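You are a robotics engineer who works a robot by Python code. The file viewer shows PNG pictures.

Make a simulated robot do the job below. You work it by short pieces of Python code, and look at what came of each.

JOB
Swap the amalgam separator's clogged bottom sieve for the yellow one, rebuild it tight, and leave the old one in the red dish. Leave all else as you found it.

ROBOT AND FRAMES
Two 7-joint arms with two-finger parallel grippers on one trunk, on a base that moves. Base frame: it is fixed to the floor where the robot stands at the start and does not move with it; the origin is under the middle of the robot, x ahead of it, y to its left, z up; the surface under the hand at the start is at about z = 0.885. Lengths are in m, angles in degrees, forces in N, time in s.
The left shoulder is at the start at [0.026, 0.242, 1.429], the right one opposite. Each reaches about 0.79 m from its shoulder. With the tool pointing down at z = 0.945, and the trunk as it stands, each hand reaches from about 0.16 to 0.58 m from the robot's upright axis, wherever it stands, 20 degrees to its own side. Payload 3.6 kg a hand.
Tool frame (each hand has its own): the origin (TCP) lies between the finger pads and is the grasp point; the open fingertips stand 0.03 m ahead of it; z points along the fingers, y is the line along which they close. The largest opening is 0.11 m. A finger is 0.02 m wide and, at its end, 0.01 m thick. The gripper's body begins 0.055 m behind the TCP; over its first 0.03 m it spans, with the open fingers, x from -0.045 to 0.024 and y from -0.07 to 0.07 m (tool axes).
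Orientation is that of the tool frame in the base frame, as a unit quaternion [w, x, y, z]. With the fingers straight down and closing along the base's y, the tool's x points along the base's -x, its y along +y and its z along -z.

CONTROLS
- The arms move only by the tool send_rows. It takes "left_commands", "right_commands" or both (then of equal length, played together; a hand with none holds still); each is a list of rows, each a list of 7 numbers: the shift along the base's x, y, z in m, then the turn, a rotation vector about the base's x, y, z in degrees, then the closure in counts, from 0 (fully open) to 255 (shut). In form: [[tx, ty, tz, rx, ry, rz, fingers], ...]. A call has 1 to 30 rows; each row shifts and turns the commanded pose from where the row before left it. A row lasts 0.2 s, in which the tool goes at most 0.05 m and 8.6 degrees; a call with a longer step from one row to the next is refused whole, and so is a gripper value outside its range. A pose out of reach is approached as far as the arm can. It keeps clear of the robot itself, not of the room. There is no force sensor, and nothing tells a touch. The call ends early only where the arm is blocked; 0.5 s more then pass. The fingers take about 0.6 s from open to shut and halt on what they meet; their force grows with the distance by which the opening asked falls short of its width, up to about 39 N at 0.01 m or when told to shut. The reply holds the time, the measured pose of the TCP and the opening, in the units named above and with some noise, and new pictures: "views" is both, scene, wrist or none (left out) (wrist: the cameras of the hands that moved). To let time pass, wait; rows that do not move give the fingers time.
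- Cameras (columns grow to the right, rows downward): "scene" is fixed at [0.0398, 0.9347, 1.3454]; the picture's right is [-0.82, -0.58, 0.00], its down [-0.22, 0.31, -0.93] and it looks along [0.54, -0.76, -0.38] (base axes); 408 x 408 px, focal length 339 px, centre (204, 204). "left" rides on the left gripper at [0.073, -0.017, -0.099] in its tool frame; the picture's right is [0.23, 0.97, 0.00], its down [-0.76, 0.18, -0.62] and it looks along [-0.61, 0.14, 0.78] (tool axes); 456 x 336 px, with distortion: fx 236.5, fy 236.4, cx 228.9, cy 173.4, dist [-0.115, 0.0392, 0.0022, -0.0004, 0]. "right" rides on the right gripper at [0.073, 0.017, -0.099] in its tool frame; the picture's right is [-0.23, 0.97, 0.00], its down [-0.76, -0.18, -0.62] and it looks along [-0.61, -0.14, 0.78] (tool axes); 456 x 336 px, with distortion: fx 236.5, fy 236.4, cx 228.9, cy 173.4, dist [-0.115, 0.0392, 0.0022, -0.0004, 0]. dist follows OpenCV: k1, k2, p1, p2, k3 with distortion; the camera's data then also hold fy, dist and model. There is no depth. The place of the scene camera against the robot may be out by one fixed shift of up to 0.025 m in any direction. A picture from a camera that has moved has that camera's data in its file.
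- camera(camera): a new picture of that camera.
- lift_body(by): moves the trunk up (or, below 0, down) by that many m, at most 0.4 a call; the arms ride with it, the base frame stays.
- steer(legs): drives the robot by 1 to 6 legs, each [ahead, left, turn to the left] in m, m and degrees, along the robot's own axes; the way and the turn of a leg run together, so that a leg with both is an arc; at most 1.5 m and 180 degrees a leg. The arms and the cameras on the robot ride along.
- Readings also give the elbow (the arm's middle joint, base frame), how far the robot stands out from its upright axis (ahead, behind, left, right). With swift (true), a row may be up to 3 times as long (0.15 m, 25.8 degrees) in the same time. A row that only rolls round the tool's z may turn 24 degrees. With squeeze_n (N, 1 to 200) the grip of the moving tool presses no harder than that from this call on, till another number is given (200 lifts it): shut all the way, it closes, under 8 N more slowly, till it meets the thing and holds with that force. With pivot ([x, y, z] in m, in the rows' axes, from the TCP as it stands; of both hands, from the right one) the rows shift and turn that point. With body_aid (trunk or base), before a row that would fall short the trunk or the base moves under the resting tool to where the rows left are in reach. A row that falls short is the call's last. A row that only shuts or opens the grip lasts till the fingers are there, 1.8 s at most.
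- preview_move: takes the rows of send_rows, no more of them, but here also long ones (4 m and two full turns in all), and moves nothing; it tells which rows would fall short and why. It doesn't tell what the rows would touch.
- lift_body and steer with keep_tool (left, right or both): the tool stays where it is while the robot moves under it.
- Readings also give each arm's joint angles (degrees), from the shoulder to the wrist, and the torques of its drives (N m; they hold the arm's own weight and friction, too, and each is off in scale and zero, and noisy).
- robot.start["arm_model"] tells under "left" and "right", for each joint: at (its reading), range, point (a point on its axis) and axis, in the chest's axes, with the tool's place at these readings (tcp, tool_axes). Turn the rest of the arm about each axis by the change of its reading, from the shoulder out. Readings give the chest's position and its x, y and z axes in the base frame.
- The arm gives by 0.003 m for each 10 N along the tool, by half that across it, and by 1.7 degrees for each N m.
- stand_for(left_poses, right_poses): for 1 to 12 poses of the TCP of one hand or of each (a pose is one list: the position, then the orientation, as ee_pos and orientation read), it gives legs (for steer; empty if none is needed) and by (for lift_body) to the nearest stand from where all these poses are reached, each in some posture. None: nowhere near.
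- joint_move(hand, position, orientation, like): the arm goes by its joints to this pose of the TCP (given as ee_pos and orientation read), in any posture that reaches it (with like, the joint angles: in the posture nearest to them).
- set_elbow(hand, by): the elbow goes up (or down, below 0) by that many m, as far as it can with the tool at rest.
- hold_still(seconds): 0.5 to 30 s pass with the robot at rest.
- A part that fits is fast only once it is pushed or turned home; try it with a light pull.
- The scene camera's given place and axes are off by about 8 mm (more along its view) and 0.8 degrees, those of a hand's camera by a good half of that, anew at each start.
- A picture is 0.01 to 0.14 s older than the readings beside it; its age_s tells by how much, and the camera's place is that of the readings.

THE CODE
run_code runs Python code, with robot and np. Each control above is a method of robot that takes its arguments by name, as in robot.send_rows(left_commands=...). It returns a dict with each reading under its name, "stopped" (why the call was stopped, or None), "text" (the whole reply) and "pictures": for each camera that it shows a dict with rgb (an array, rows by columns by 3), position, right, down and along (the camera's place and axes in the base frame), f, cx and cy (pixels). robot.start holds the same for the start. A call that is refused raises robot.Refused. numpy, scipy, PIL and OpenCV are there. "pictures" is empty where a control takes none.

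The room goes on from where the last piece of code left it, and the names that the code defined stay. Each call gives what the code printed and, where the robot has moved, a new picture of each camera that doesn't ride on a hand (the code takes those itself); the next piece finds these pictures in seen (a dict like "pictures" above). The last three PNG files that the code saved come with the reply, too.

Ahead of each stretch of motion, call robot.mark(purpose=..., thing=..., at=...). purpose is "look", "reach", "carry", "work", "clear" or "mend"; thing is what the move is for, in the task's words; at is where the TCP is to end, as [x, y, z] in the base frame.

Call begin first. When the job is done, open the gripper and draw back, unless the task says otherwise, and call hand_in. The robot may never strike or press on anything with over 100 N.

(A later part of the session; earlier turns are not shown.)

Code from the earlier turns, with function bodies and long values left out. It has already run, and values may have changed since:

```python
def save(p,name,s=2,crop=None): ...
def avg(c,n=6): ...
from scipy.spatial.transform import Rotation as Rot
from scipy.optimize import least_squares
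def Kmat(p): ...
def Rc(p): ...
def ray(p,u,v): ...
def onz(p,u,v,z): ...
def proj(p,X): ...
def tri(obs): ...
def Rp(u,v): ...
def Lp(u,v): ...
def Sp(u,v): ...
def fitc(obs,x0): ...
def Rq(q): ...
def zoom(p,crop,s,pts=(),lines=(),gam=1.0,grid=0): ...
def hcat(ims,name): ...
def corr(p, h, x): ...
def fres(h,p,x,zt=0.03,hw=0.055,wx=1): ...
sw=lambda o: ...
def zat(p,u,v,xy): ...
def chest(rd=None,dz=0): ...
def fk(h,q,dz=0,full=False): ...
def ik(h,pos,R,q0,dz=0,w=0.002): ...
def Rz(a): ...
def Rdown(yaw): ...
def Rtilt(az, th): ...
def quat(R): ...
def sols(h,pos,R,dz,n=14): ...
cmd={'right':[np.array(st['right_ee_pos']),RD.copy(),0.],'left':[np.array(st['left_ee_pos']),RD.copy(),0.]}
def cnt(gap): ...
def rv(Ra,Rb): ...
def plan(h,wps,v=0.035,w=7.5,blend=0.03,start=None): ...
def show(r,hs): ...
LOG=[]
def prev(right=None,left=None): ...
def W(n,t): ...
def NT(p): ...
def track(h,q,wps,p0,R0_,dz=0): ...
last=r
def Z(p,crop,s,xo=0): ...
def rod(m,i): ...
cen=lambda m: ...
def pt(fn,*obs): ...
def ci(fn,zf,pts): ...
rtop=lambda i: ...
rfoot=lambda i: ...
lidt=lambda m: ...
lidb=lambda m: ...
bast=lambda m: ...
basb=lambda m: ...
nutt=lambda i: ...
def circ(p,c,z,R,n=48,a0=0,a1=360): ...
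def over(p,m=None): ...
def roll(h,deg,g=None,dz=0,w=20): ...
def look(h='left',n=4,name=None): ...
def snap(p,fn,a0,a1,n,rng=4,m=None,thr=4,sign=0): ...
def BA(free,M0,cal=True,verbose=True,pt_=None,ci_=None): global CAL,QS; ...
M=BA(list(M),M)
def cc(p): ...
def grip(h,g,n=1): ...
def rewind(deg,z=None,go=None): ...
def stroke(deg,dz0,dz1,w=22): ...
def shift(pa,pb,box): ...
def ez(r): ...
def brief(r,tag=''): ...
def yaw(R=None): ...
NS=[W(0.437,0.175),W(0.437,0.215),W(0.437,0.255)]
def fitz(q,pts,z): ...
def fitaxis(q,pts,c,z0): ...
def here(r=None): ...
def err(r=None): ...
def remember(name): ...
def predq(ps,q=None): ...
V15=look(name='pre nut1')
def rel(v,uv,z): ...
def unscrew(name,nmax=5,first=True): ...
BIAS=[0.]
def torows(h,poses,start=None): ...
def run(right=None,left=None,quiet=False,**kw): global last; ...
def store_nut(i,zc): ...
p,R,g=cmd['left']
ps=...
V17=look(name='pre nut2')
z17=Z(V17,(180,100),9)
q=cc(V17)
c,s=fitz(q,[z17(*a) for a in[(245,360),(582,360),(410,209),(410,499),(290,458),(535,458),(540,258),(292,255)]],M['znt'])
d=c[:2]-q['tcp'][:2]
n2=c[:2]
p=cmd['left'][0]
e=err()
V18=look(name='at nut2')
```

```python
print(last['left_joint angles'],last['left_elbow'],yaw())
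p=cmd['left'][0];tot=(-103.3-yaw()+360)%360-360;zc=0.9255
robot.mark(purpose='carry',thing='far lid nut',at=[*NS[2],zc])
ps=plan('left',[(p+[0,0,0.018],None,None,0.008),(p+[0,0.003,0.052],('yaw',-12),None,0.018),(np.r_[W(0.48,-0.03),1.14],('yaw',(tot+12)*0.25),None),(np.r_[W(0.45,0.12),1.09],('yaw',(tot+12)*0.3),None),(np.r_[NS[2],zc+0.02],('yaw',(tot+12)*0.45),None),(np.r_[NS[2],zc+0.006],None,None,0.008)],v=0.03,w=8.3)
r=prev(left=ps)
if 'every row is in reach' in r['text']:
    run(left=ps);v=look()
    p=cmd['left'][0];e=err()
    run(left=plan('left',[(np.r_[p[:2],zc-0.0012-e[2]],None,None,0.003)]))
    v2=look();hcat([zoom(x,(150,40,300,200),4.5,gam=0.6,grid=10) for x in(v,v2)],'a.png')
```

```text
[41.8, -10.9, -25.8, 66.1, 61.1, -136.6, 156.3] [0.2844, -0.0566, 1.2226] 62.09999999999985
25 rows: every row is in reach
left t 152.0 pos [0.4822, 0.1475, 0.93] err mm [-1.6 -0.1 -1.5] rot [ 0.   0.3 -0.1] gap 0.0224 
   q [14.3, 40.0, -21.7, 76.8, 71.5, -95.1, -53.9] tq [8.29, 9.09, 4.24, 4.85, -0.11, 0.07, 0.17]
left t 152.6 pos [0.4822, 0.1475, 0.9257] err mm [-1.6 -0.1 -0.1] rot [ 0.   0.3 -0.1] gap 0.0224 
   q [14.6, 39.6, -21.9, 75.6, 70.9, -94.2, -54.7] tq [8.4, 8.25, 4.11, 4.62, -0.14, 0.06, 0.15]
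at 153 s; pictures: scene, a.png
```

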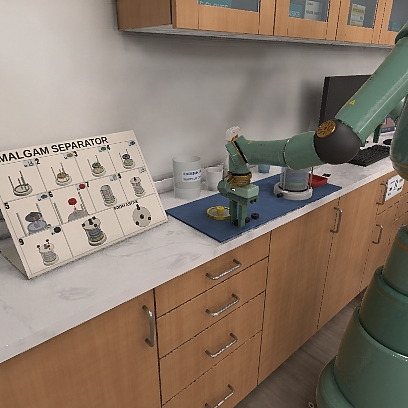

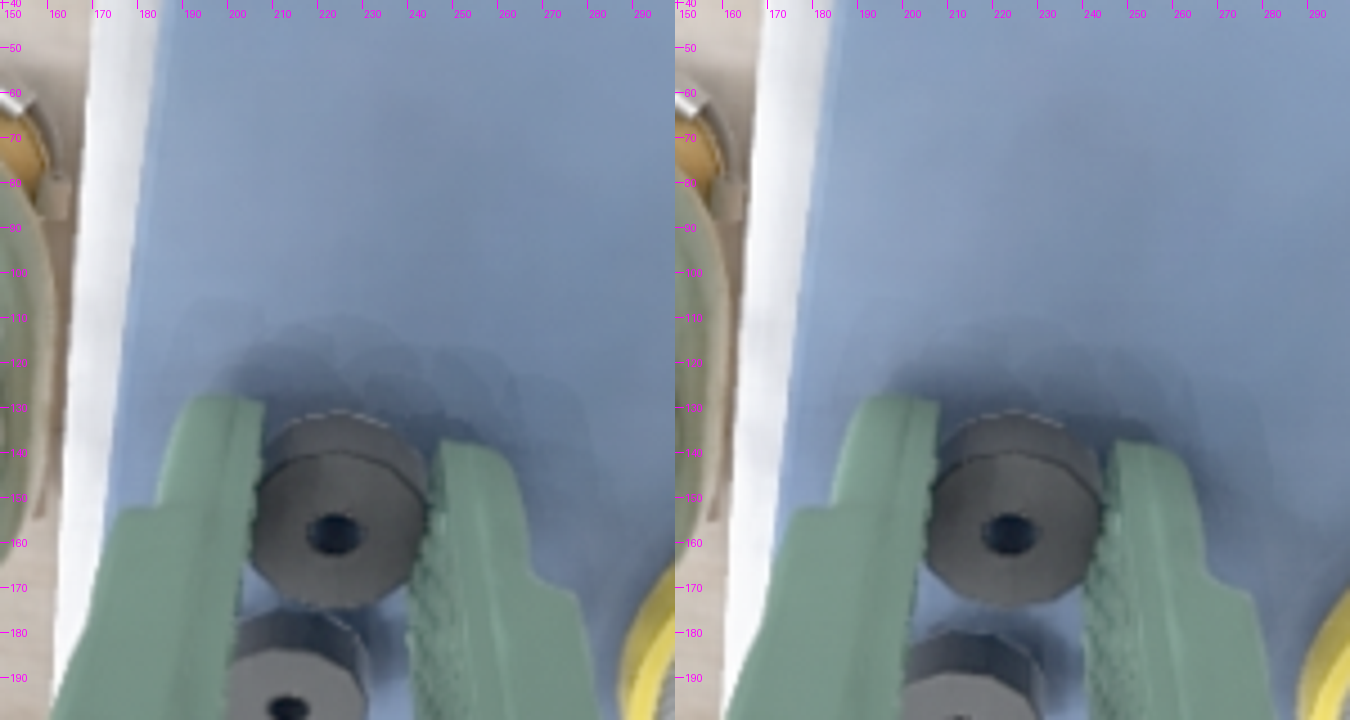

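```python
p,R,g=cmd['left']
run(left=[(p+[0,0,-0.002],R,g)]);look();remember('nut2')
p,R,g=cmd['left']
robot.mark(purpose='clear',thing='far lid nut',at=list(p+[0,0,0.03]))
run(left=[(p+[0,0,0.001],R,cnt(0.036))],quiet=True)
C=cen(M)+[-0.0005,-0.0002]
robot.mark(purpose='reach',thing='lid',at=[*C,1.087])
ps=plan('left',[(p+[0,0,0.025],None,None,0.02),(np.r_[W(0.47,0.04),1.13],Rdown(-110),cnt(0.04)),(np.r_[C,1.135],Rdown(-113),None),(np.r_[C,1.118],None,None,0.015)],v=0.035,w=8.3)
run(left=ps)
V19=look(name='pre lid');zoom(V19,(0,0,456,336),3,lines=over(V19),gam=0.9).save('a.png')
hcat([zoom(V15,(355,85,405,125),12,gam=1.2,grid=10),zoom(V17,(215,170,275,245),8,gam=0.6,grid=10)],'b.png')
```

```text
left t 153.7 pos [0.4834, 0.1473, 0.9247] err mm [-0.4 -0.3  0.9] rot [ 0.1  0.4 -0.1] gap 0.0224 
   q [14.8, 39.3, -22.1, 74.9, 70.5, -93.8, -55.1] tq [8.67, 6.82, 3.46, 4.3, 0.03, 0.48, 0.12]
left t 157.9 pos [0.4555, -0.2085, 1.117] err mm [-0.2  0.6 -1. ] rot [ 0.  0. -0.] gap 0.0391 
   q [49.9, 12.3, -54.9, 88.5, 99.2, -137.6, 8.8] tq [12.94, -1.48, 4.51, 4.66, -0.09, 0.07, 0.06]
at 158 s; pictures: scene, a.png, b.png
```

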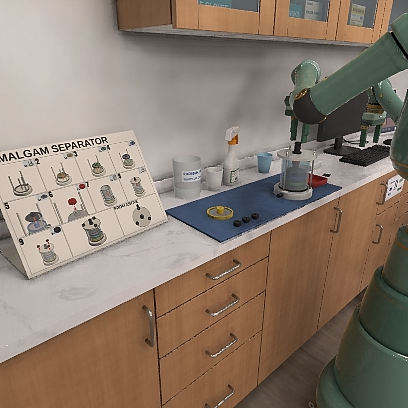

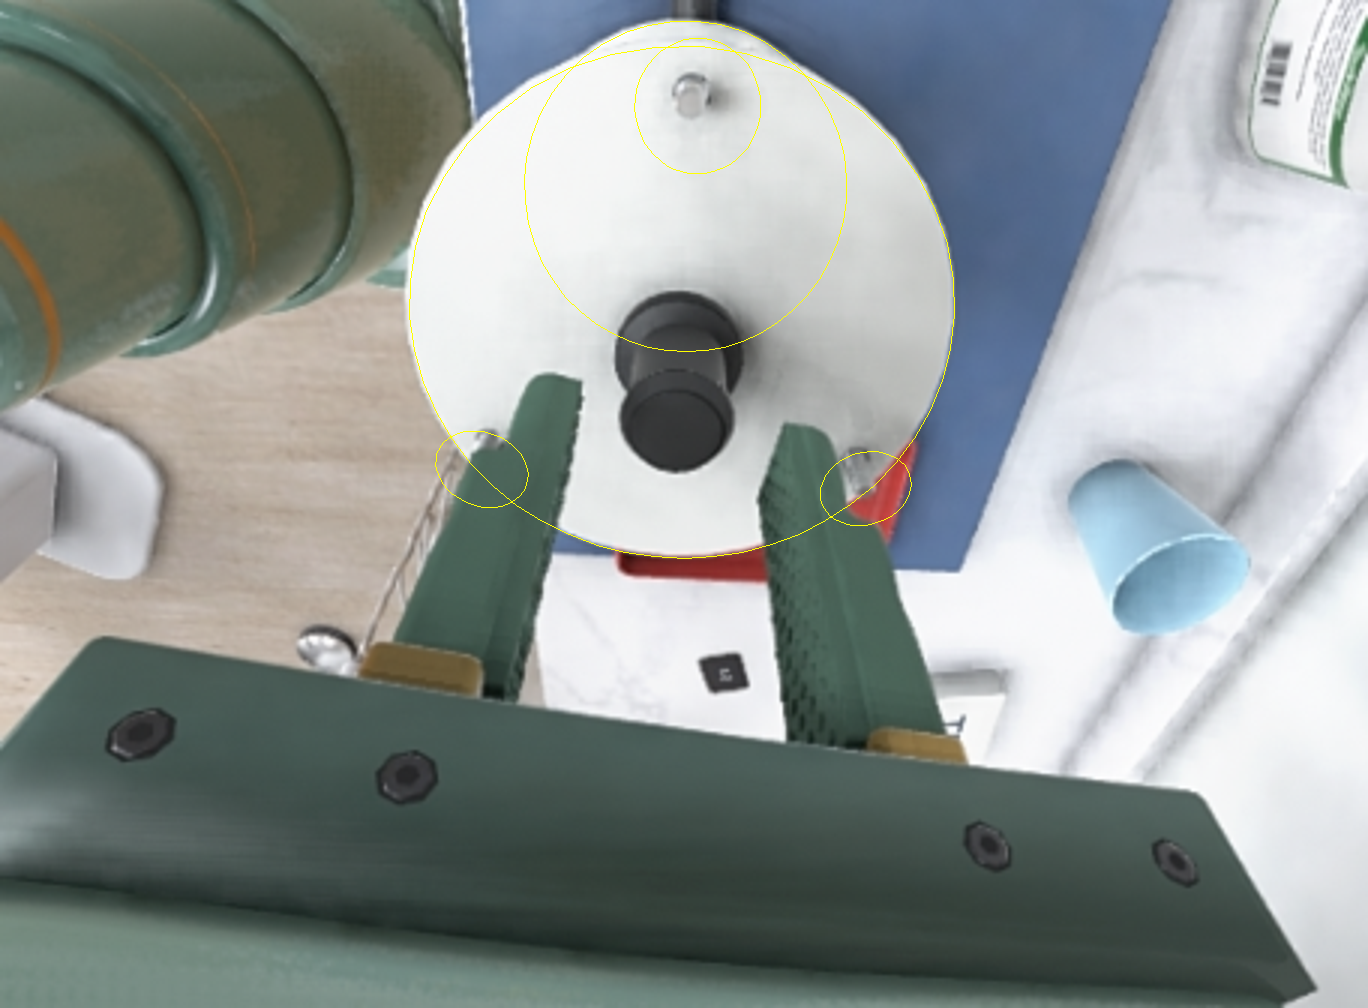

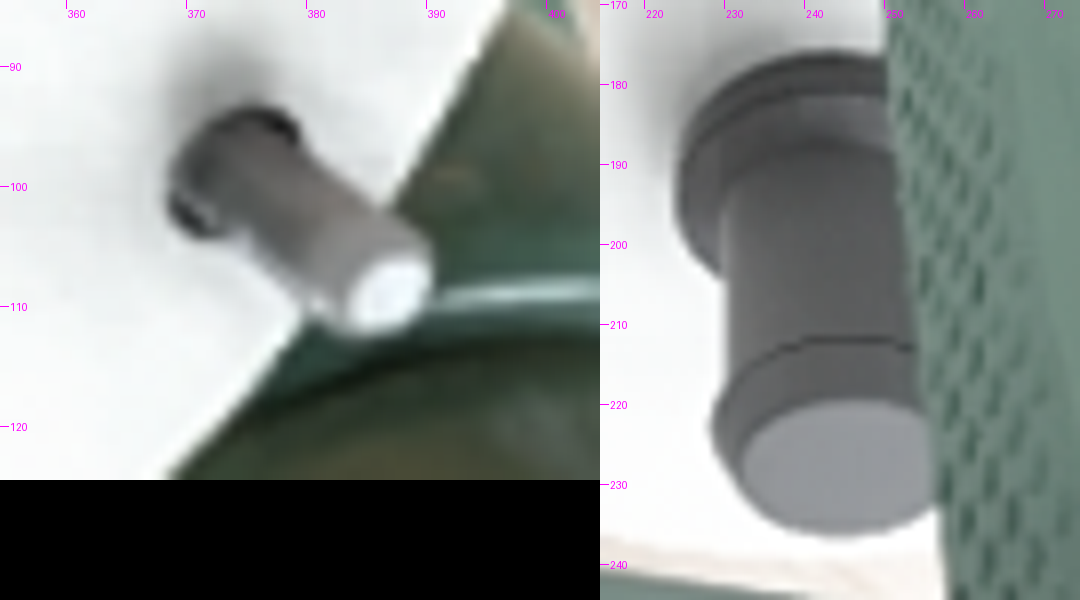

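```python
z19=Z(V19,(0,0),3);q=cc(V19)
X,d=rel(V19,z19(678,428)[1:],M['zin']);print(X,d*1000)
c,s=fitz(q,snap(V19,lidt,-100,-50,4)+snap(V19,lidt,-10,45,6)+snap(V19,lidt,105,170,6),M['zlt']);print(c,s,(c[:2]-q['tcp'][:2])*1000)
d=(d[:2]+c[:2]-q['tcp'][:2])/2
p=cmd['left'][0];e=err()
ps=plan('left',[(np.r_[p[:2]+d*0.8,1.0865-e[2]],None,None,0.01)]);run(left=ps+[ps[-1],(ps[-1][0],ps[-1][1],255)])
V20=look(name='lid gripped');remember('lid_on')
robot.mark(purpose='carry',thing='lid',at=[*W(0.482,0.075),0.945])
p=cmd['left'][0]
run(left=plan('left',[(p+[0,0,0.008],None,None,0.003)]))
V21=look(name='lid +8')
zoom(V20,(70,0,380,200),4,gam=1.0,grid=10).save('a.png');zoom(V21,(70,0,380,200),4,gam=1.0,grid=10).save('b.png')
```

```text
[ 0.456  -0.2077  1.0825] [  0.5241   0.7786 -34.4529]
[ 0.4557 -0.2076  0.0681] 0.00035866096569498054 [0.2255 0.8755]
left t 159.5 pos [0.4565, -0.2064, 1.0877] err mm [0.5 2.  0.2] rot [ 0.  0. -0.] gap 0.0239 
   q [46.4, 11.5, -54.0, 85.9, 91.7, -132.6, 2.4] tq [13.25, -1.94, 4.3, 4.83, 0.06, -0.04, 0.14]
left t 160.6 pos [0.4566, -0.207, 1.0958] err mm [0.6 1.4 0.3] rot [ 0.  0. -0.] gap 0.0236 
   q [47.4, 12.0, -54.3, 86.9, 93.8, -133.9, 4.3] tq [14.3, -1.55, 4.56, 5.33, 0.06, -0.07, 0.19]
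at 161 s; pictures: scene, a.png, b.png
```

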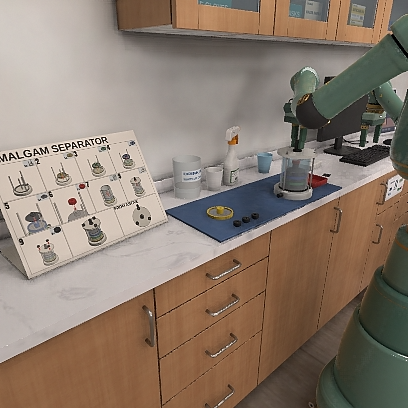

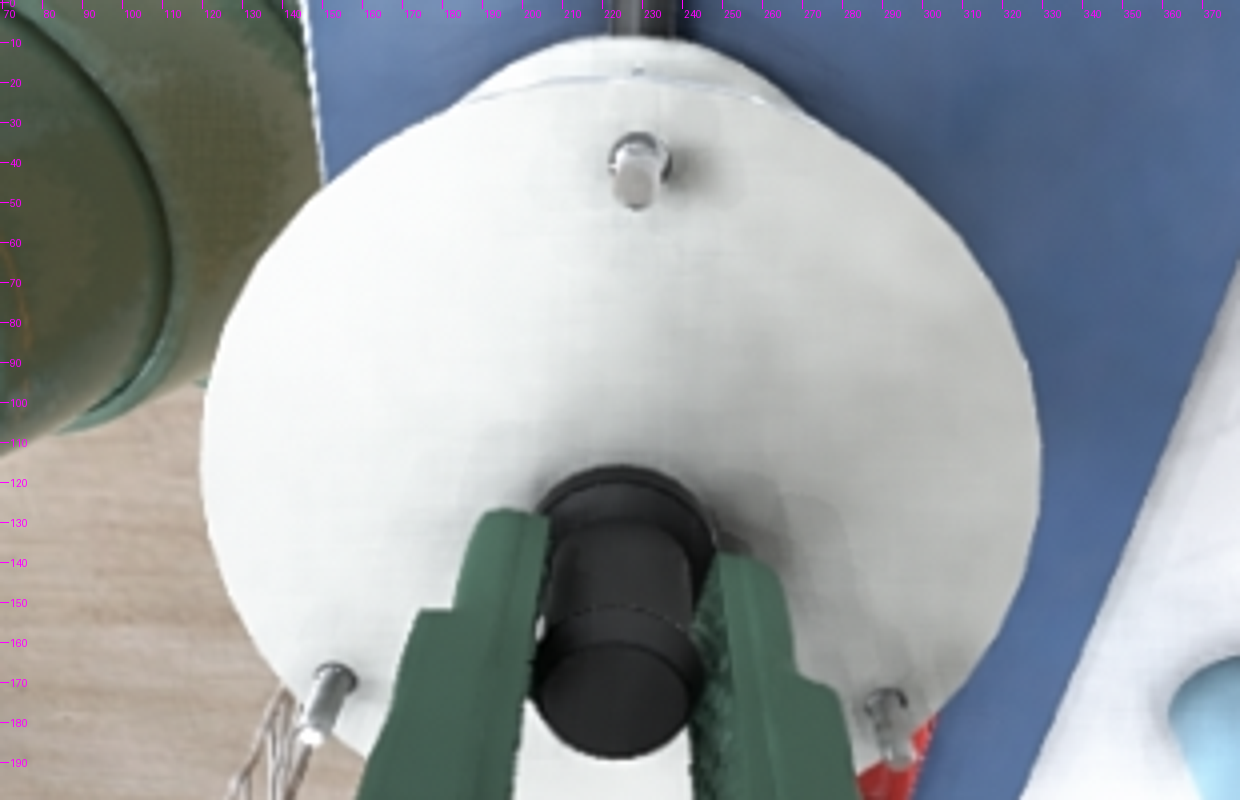

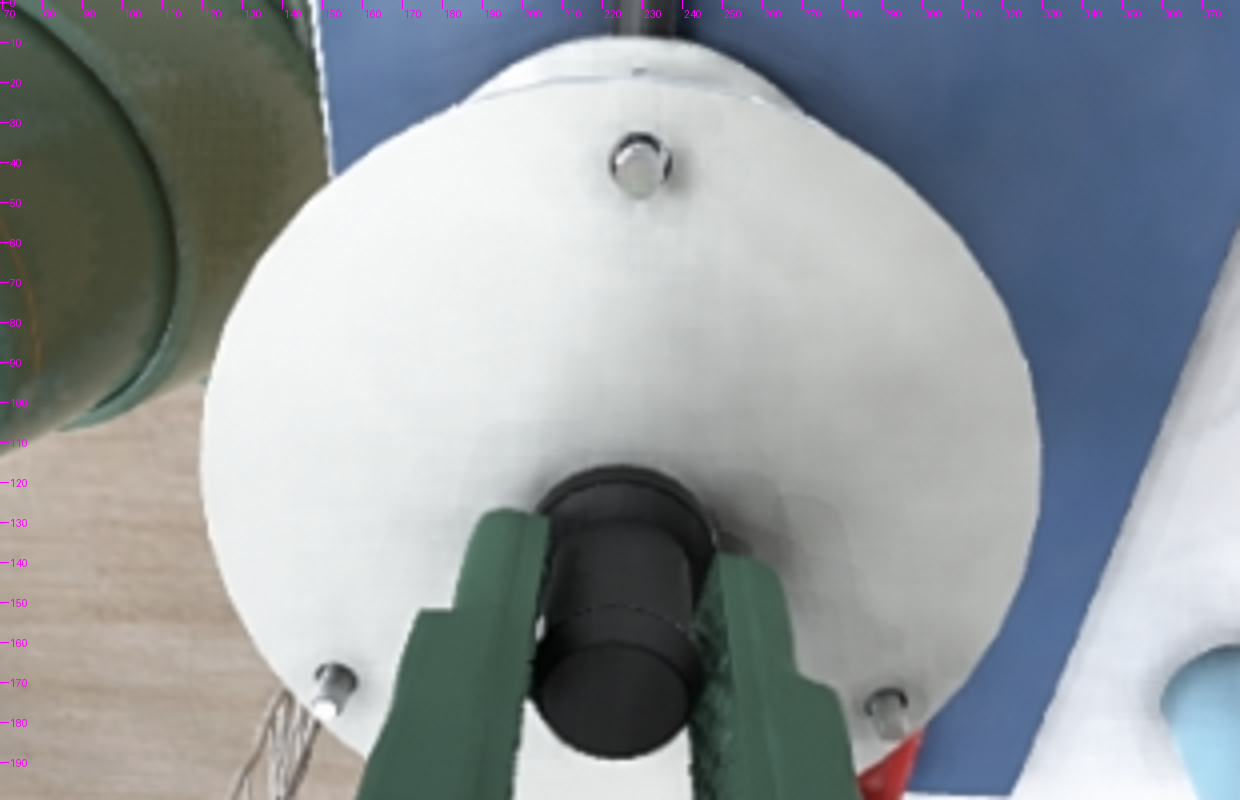

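```python
p=cmd['left'][0]
run(left=plan('left',[(p+[0,0,0.023],None,None,0.006)]))
V22=look(name='lid +31');remember('lid_above')
zoom(V22,(70,0,380,200),4,gam=1.0,grid=10).save('a.png')
LP=W(0.482,0.075);p=cmd['left'][0]
ps=plan('left',[(p+[0,0,0.03],None,None,0.02),(np.r_[W(0.484,0.055),1.14],None,None),(np.r_[LP,1.07],None,None),(np.r_[LP,0.975],None,None,0.025)],v=0.035)
run(left=ps)
V23=look(name='lid over mat');zoom(V23,(0,0,456,336),3,gam=0.9).save('b.png')
S2=avg('scene',3);save(S2,'c.png',8,(215,125,335,235))
```

```text
left t 161.6 pos [0.4549, -0.2078, 1.1178] err mm [-1.1  0.6 -0.7] rot [ 0.  0. -0.] gap 0.0236 
   q [50.2, 13.0, -55.5, 88.9, 99.5, -136.9, 8.7] tq [14.36, -1.55, 4.55, 4.76, 0.04, -0.07, 0.17]
left t 164.5 pos [0.4853, -0.0383, 0.9758] err mm [-0.9 -0.4  0.8] rot [ 0.  0. -0.] gap 0.0236 
   q [27.4, 26.4, -37.6, 83.9, 72.2, -111.5, -33.6] tq [11.23, 3.47, 3.67, 5.79, -0.01, -0.04, 0.18]
at 164 s; pictures: scene, a.png, b.png, c.png
```

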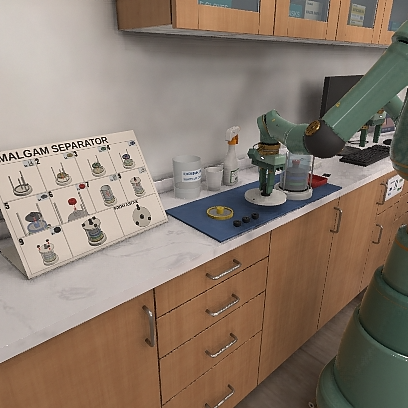

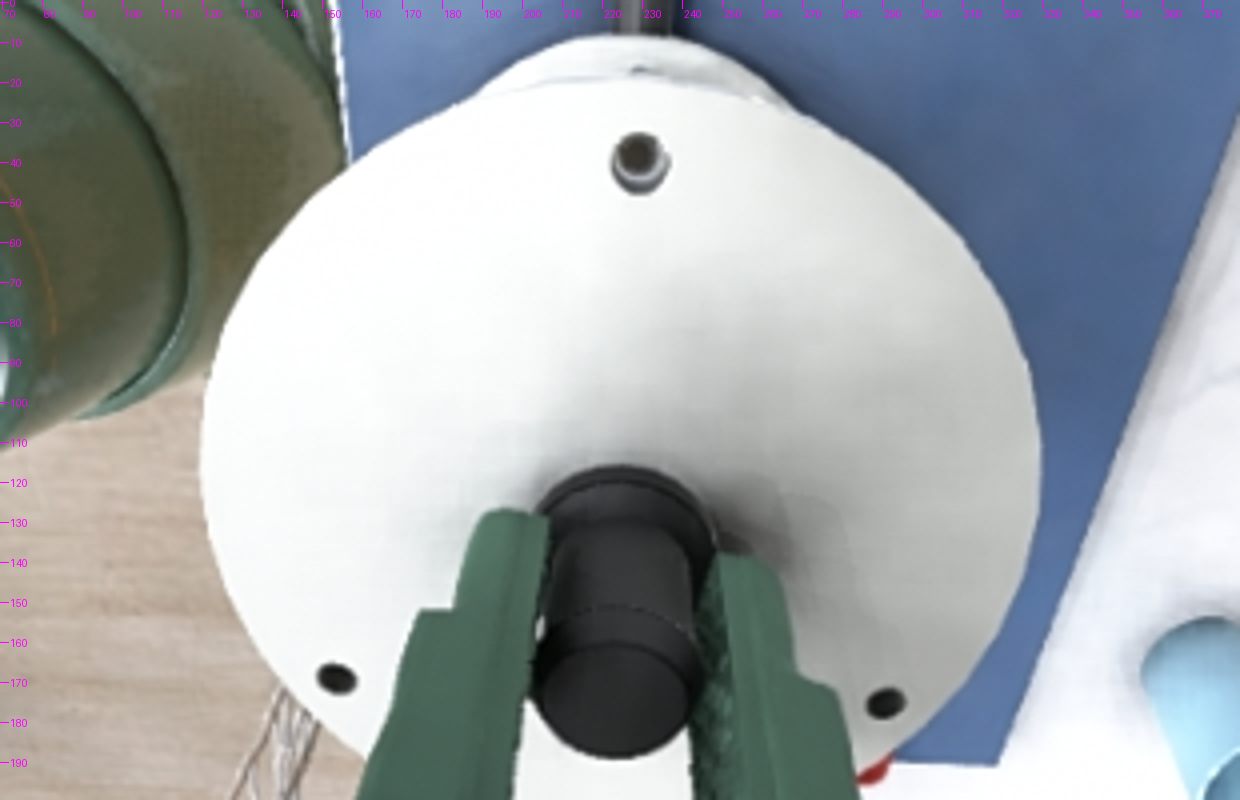

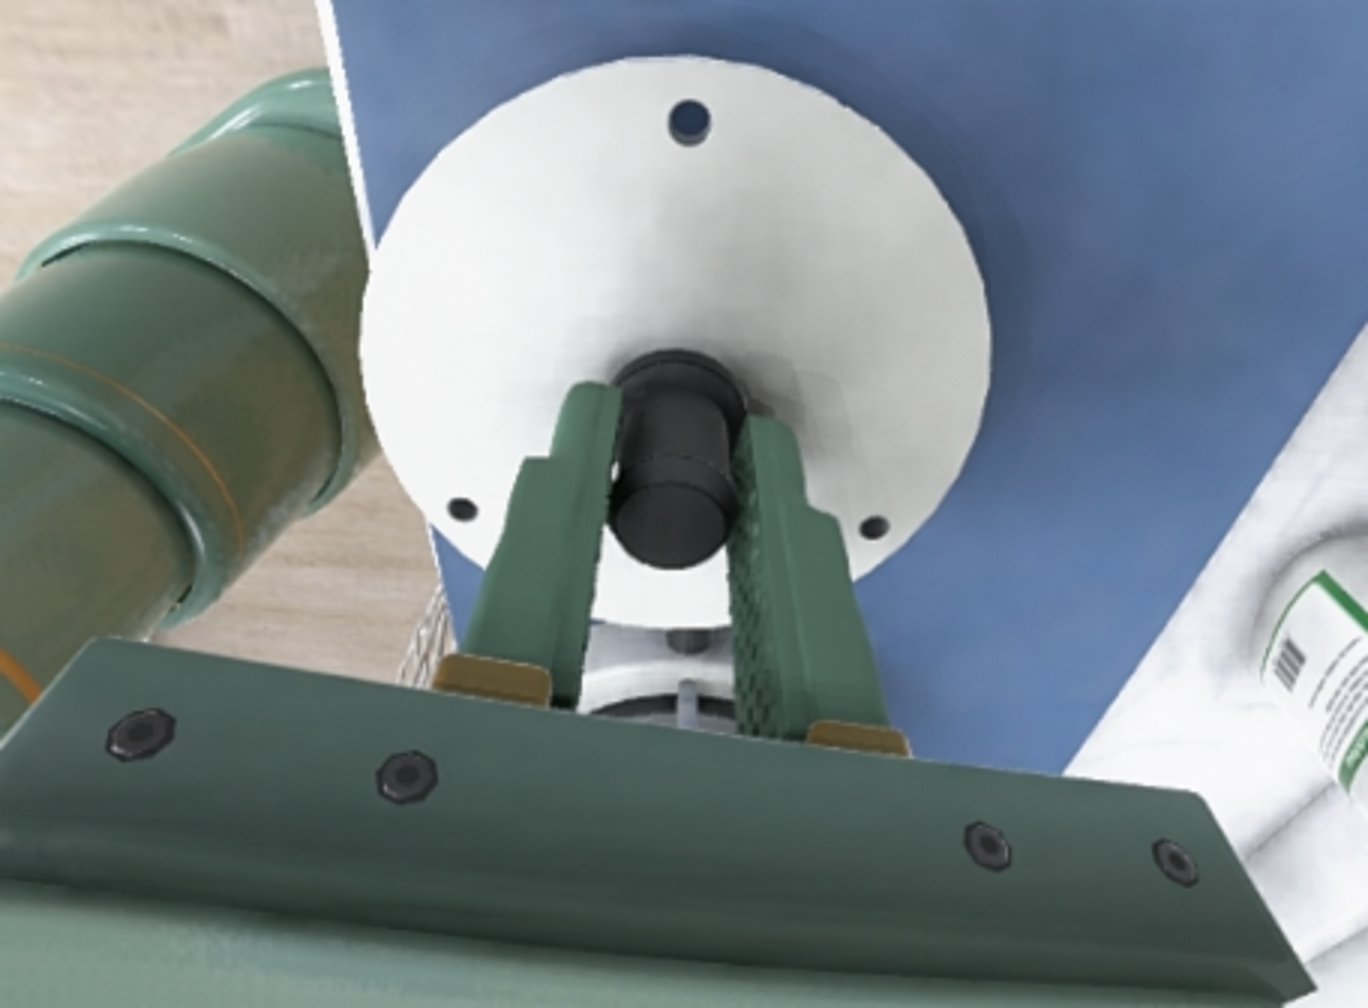

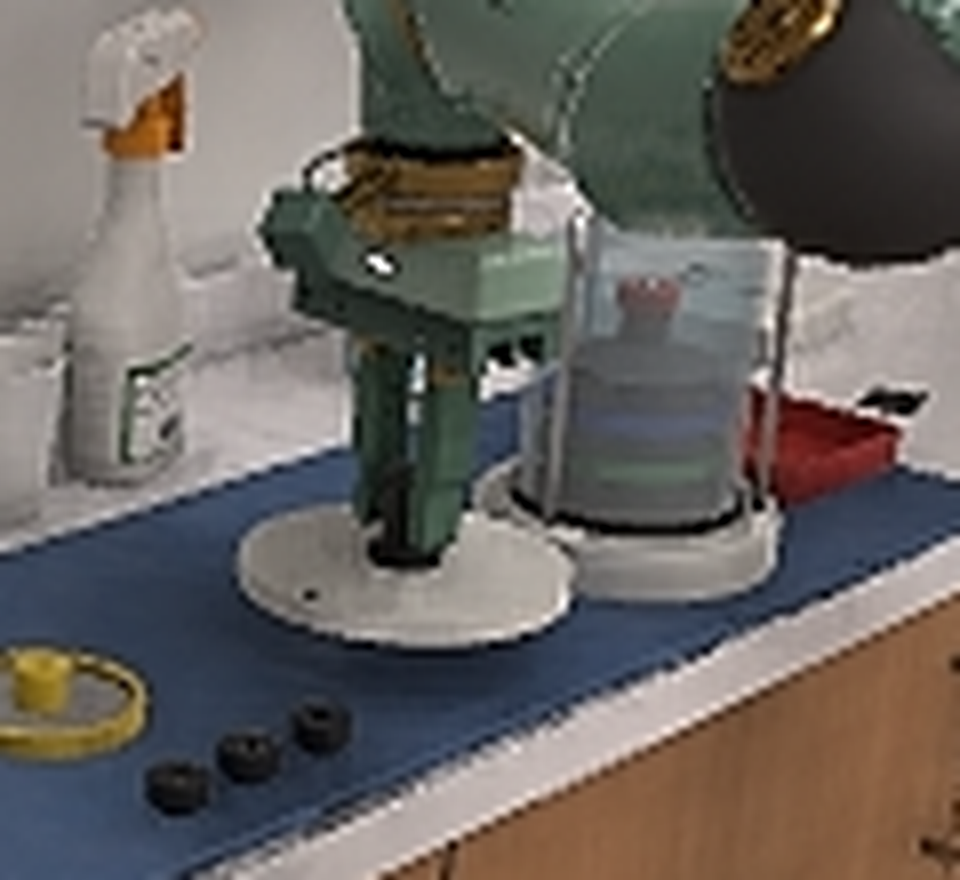

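```python
def guard(z0,zmin,step=0.003,thr=0.0014,v0=0.008,e0=None):
    p=cmd['left'][0];e=err()[2] if e0 is None else e0
    if z0<here()[2]-0.001: run(left=plan('left',[(np.r_[p[:2],z0-e],None,None,v0)]),quiet=True);brief(last,'g')
    while err()[2]-e<thr and cmd['left'][0][2]+e>zmin+1e-4:
        p,R,g=cmd['left'];run(left=[(p-[0,0,min(step,p[2]+e-zmin)],R,g)],quiet=True);brief(last,'g')
    return err()[2]-e>=thr
print(guard(0.952,0.941,step=0.004,e0=0.0003))
V24=look(name='lid down');zoom(V24,(0,0,456,336),2.5,gam=0.9).save('a.png')
S2=avg('scene',3);save(S2,'c.png',8,(215,125,335,235))
```

```text
g t 165.5 pos [0.4851, -0.0386, 0.9524] err [-1.1 -0.7  0.7] gap 0.0236 q7 -37.9 tq [11.26, 3.0, 3.94, 5.16, -0.17, 0.07, 0.08]
g t 166.1 pos [0.4862, -0.0374, 0.9474] err [-0.   0.5 -0.3] gap 0.0236 q7 -38.6 tq [11.1, 3.03, 3.7, 5.85, -0.11, 0.07, 0.11]
g t 166.8 pos [0.485, -0.0386, 0.9462] err [-1.2 -0.7  2.5] gap 0.0239 q7 -39.0 tq [10.31, 2.52, 3.37, 4.95, 0.03, 0.18, 0.19]
True
at 167 s; pictures: scene, a.png, c.png
```

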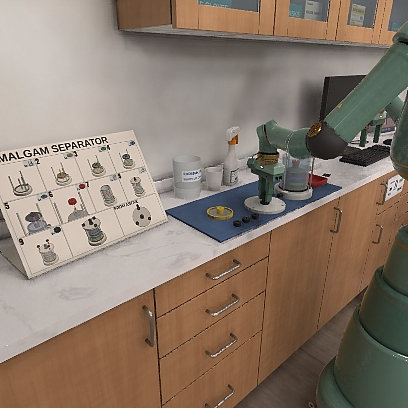

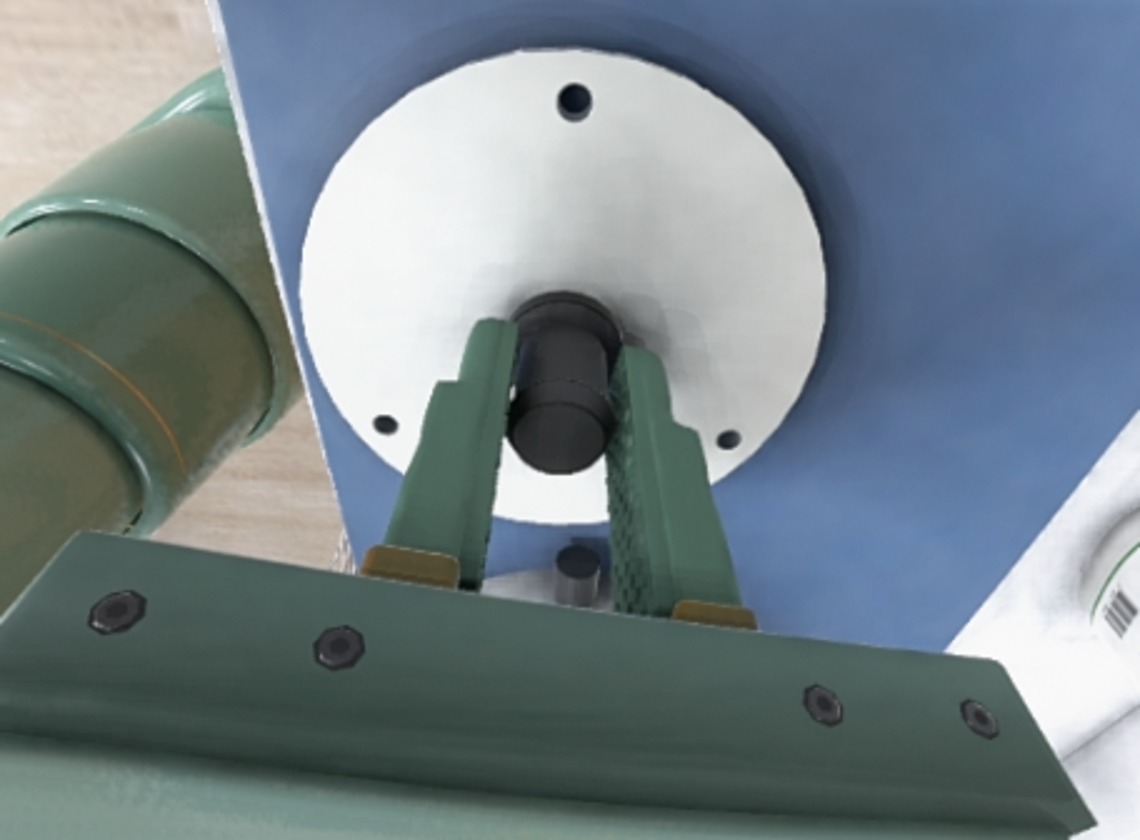

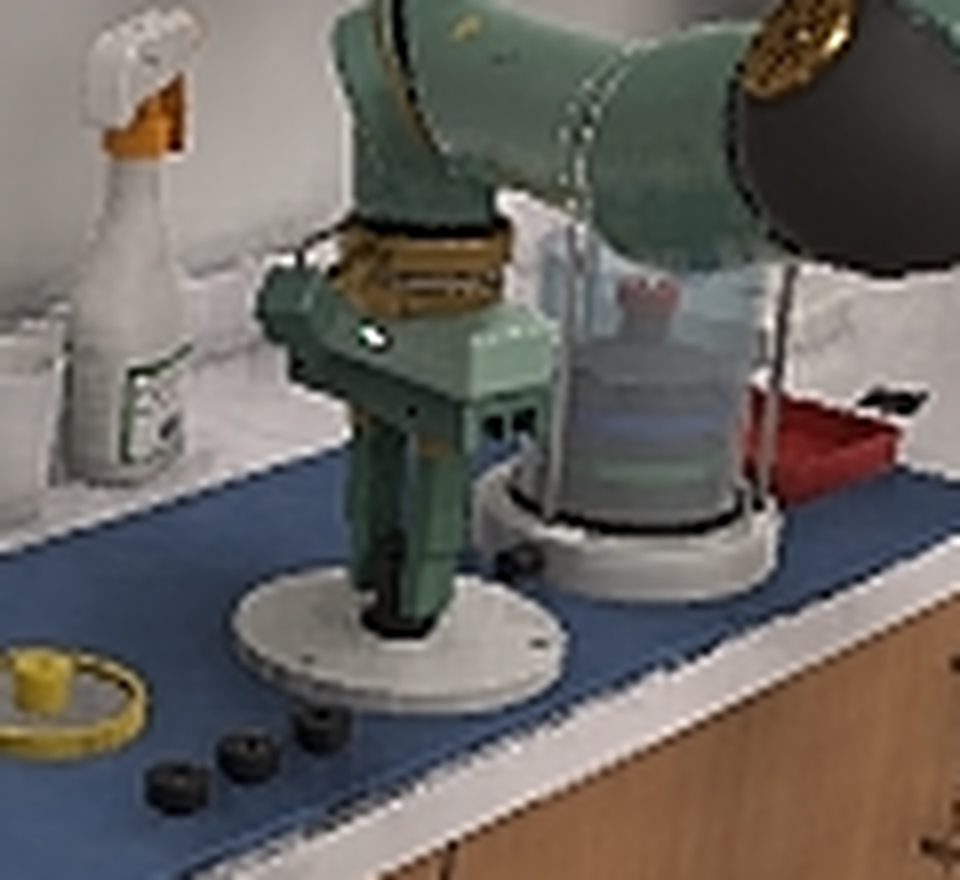

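```python
remember('lid_mat')
p,R,g=cmd['left']
robot.mark(purpose='clear',thing='lid',at=list(p+[0,0,0.05]))
run(left=[(p+[0,0,0.0018],R,g),(p+[0,0,0.002],R,cnt(0.045))],quiet=True)
C=np.array([0.456,-0.2078])
robot.mark(purpose='reach',thing='clear tube',at=[*C,1.035])
ps=plan('left',[(p+[0,0,0.05],None,None,0.025),(np.r_[W(0.485,0.04),1.115],Rdown(-108),cnt(0.08)),(np.r_[C,1.115],Rdown(-103),0),(np.r_[C,1.10],None,None,0.015)],v=0.035,w=8.3)
run(left=ps)
V25=look(name='pre tube');zoom(V25,(70,0,380,240),4,gam=0.9,grid=10).save('a.png')
```

```text
left t 170.3 pos [0.4553, -0.2065, 1.099] err mm [-0.7  1.3 -1. ] rot [-0.  -0.2 -0.1] gap 0.1098 
   q [45.7, 10.7, -51.2, 87.6, 93.8, -137.8, 15.3] tq [12.61, -1.54, 4.15, 5.15, -0.11, 0.03, 0.12]
at 170 s; pictures: scene, a.png
```

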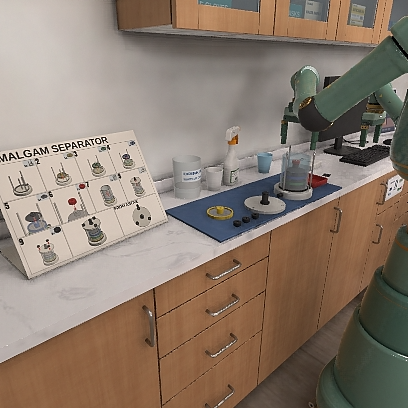

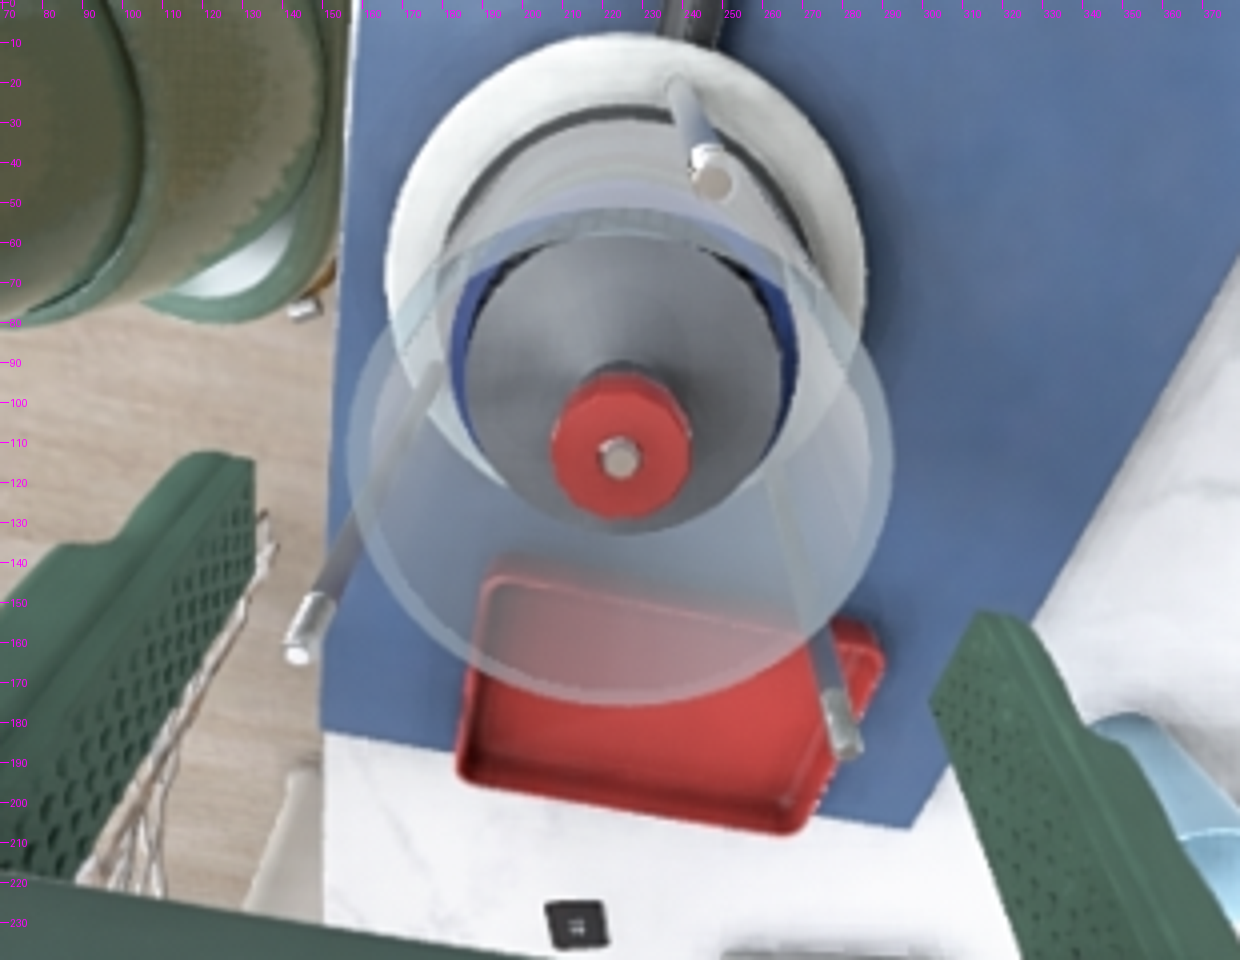

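```python
z25=Z(V25,(70,0),4);q=cc(V25)
tips=[z25(297,656),z25(713,182),z25(847,748)]
def fitrods(q,tips,Rr=None):
    def f(x):
        m=dict(cx=x[0],cy=x[1],phi=x[2],Rr=Rr or M['Rr']);return np.concatenate([proj(q,np.r_[rod(m,i),x[3]])[0]-t[1:] for i,t in enumerate(tips) if t])
    r=least_squares(f,[0.456,-0.208,197,1.06]);return r.x,r.fun.round(1)
print(fitrods(q,tips))
print('tube outer',fitz(q,[z25(*a) for a in[(348,460),(893,460),(625,207),(625,705),(420,620),(820,628),(430,290),(830,305)]],1.034))
print('tube inner',fitz(q,[z25(*a) for a in[(372,460),(872,460),(625,234),(625,690)]],1.034))
print('red top',fitaxis(q,[z25(*a) for a in[(551,455),(692,455),(622,520),(622,392)]],C,1.02),'post',zat(q,*z25(621,460)[1:],C))
print('cone',fitaxis(q,[z25(*a) for a in[(466,375),(782,375),(625,533),(520,490),(735,488),(510,265),(745,268)]],C,0.98))
print('blue',fitaxis(q,[z25(*a) for a in[(451,355),(798,355),(480,262),(770,268),(470,435),(778,440)]],C,0.96))
print('base',fitz(q,snap(V25,bast,-20,60,6)+snap(V25,bast,95,165,6),M['zbt']))
print('gasket',fitz(q,[z25(*a) for a in[(625,104),(540,122),(465,195),(750,165),(805,245)]],M['zbt']+0.002))
```

```text
(array([  0.4546,  -0.2074, 197.2764,   1.0604]), array([ 0.1, -0.4, -0.3,  0.1,  0.3,  0.4]))
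tube outer (array([ 0.4552, -0.2083,  0.0493]), np.float64(0.00044454818765743735))
tube inner (array([ 0.4552, -0.2079,  0.0455]), np.float64(4.649392195990459e-05))
red top (array([1.0185, 0.0137]), np.float64(0.0007901234451232408)) post [ 0.4548 -0.2078  1.0192]
cone (array([0.9802, 0.0368]), np.float64(0.0007968229989565949))
blue (array([0.971 , 0.0412]), np.float64(0.0008998764306671885))
base (array([ 0.4549, -0.2072,  0.068 ]), np.float64(0.00011143998822813116))
gasket (array([ 0.4539, -0.2078,  0.0527]), np.float64(0.0007574548927236055))
at 170 s; pictures: none, as the robot has not moved
```

```python
C=np.array([0.455,-0.2077]);M.update(cx=C[0],cy=C[1],phi=197.2,zrod=1.0605)
p=cmd['left'][0];d=C-here()[:2]
ps=plan('left',[(np.r_[p[:2]+d*0.7,1.07],None,None,0.015),(np.r_[p[:2]+d*0.7,1.036],None,None,0.012)]);run(left=ps)
V26=look(name='around tube');zoom(V26,(30,0,420,240),3.3,gam=0.9,grid=10,lines=[circ(cc(V26),C,1.034,0.049)]).save('a.png')
```

```text
left t 171.9 pos [0.4568, -0.2102, 1.0357] err mm [ 1.  -1.6 -0.3] rot [-0.  -0.2 -0.2] gap 0.1098 
   q [40.7, 8.9, -51.4, 80.1, 78.6, -123.9, 1.6] tq [12.38, -1.73, 3.55, 5.46, -0.08, -0.08, 0.17]
at 172 s; pictures: scene, a.png
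```

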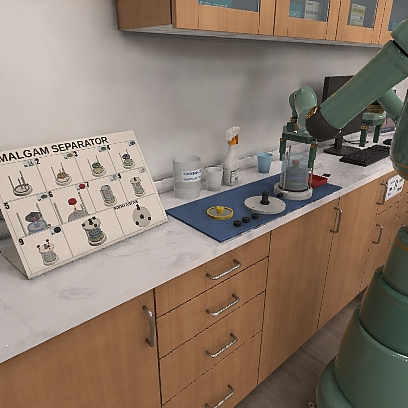

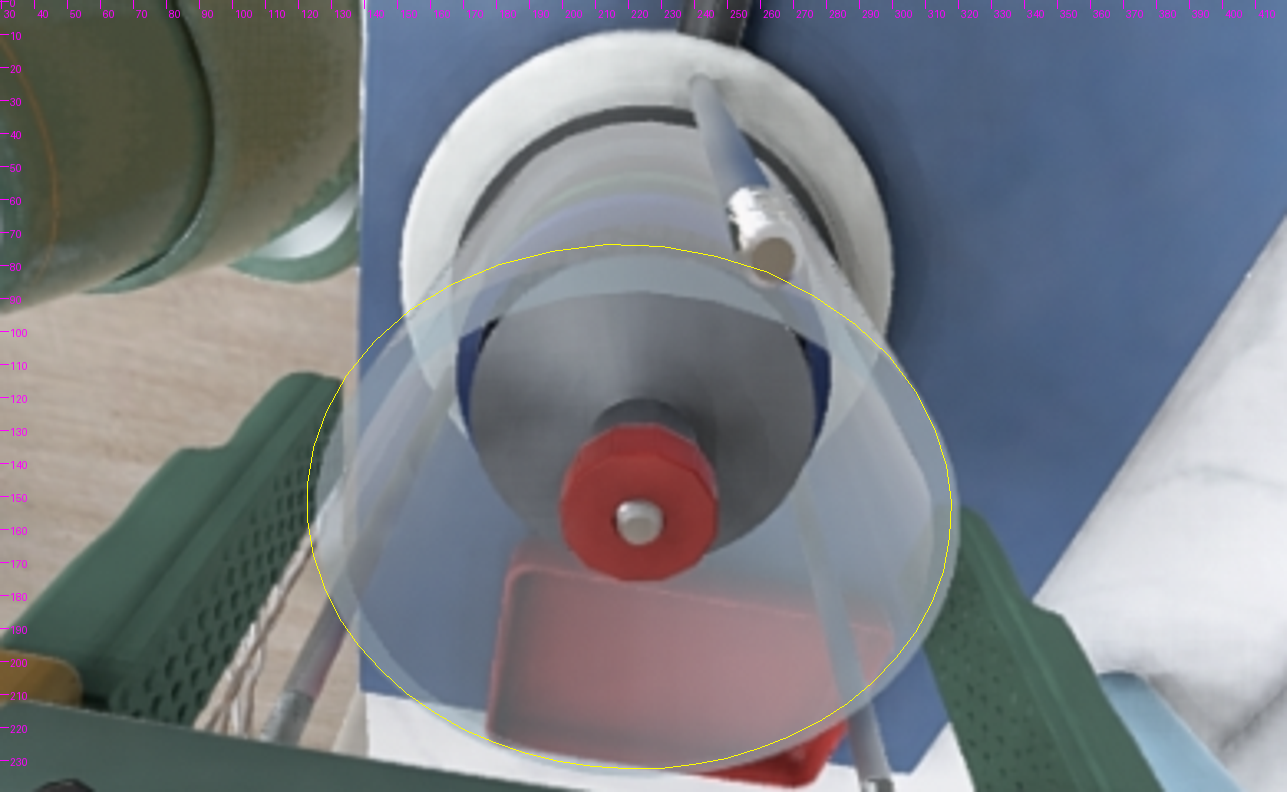

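```python
z26=Z(V26,(30,0),3.3);q=cc(V26)
c,s=fitz(q,[z26(*a) for a in[(315,500),(960,505),(630,253),(640,776),(420,700),(860,705),(450,298)]],1.034);d=c[:2]-q['tcp'][:2];print(c,s,d*1000)
X=onz(q,*z26(639,524)[1:],1.0195);print((X-q['tcp'])*1000)
cb,s=fitz(q,snap(V26,bast,-10,60,6)+snap(V26,bast,95,165,6),M['zbt']);print((cb[:2]-q['tcp'][:2])*1000)
p,R,g=cmd['left'];p=p+np.r_[d*0.8,0]
run(left=[(p,R,g),(p,R,255)]);V27=look(name='tube gripped');remember('tube_on')
TP=W(0.612,0.015)
robot.mark(purpose='carry',thing='clear tube',at=[*TP,1.012])
run(left=plan('left',[(p+[0,0,0.01],None,None,0.003)]));V28=look(name='tube +10')
zoom(V27,(30,0,420,240),3.3,gam=0.9,grid=10).save('a.png');zoom(V28,(30,0,420,240),3.3,gam=0.9,grid=10).save('b.png')
```

```text
[ 0.4565 -0.209   0.0494] 0.00034277429843293115 [-0.3398  1.1885]
[ -0.6002   1.235  -16.2   ]
[-0.4228  1.5777]
left t 172.7 pos [0.4572, -0.2086, 1.0355] err mm [ 1.7 -1.  -0.5] rot [-0.  -0.2 -0.2] gap 0.0996 
   q [40.6, 9.1, -51.4, 80.3, 78.7, -123.9, 1.5] tq [12.48, -2.31, 3.18, 4.57, -0.06, -0.16, 0.22]
left t 174.1 pos [0.4557, -0.2078, 1.0456] err mm [ 0.2 -0.2 -0.4] rot [-0.  -0.2 -0.2] gap 0.0996 
   q [41.2, 9.3, -51.3, 81.6, 80.7, -126.1, 3.6] tq [13.46, -3.05, 3.99, 5.23, 0.02, -0.03, 0.15]
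at 174 s; pictures: scene, a.png, b.png
```

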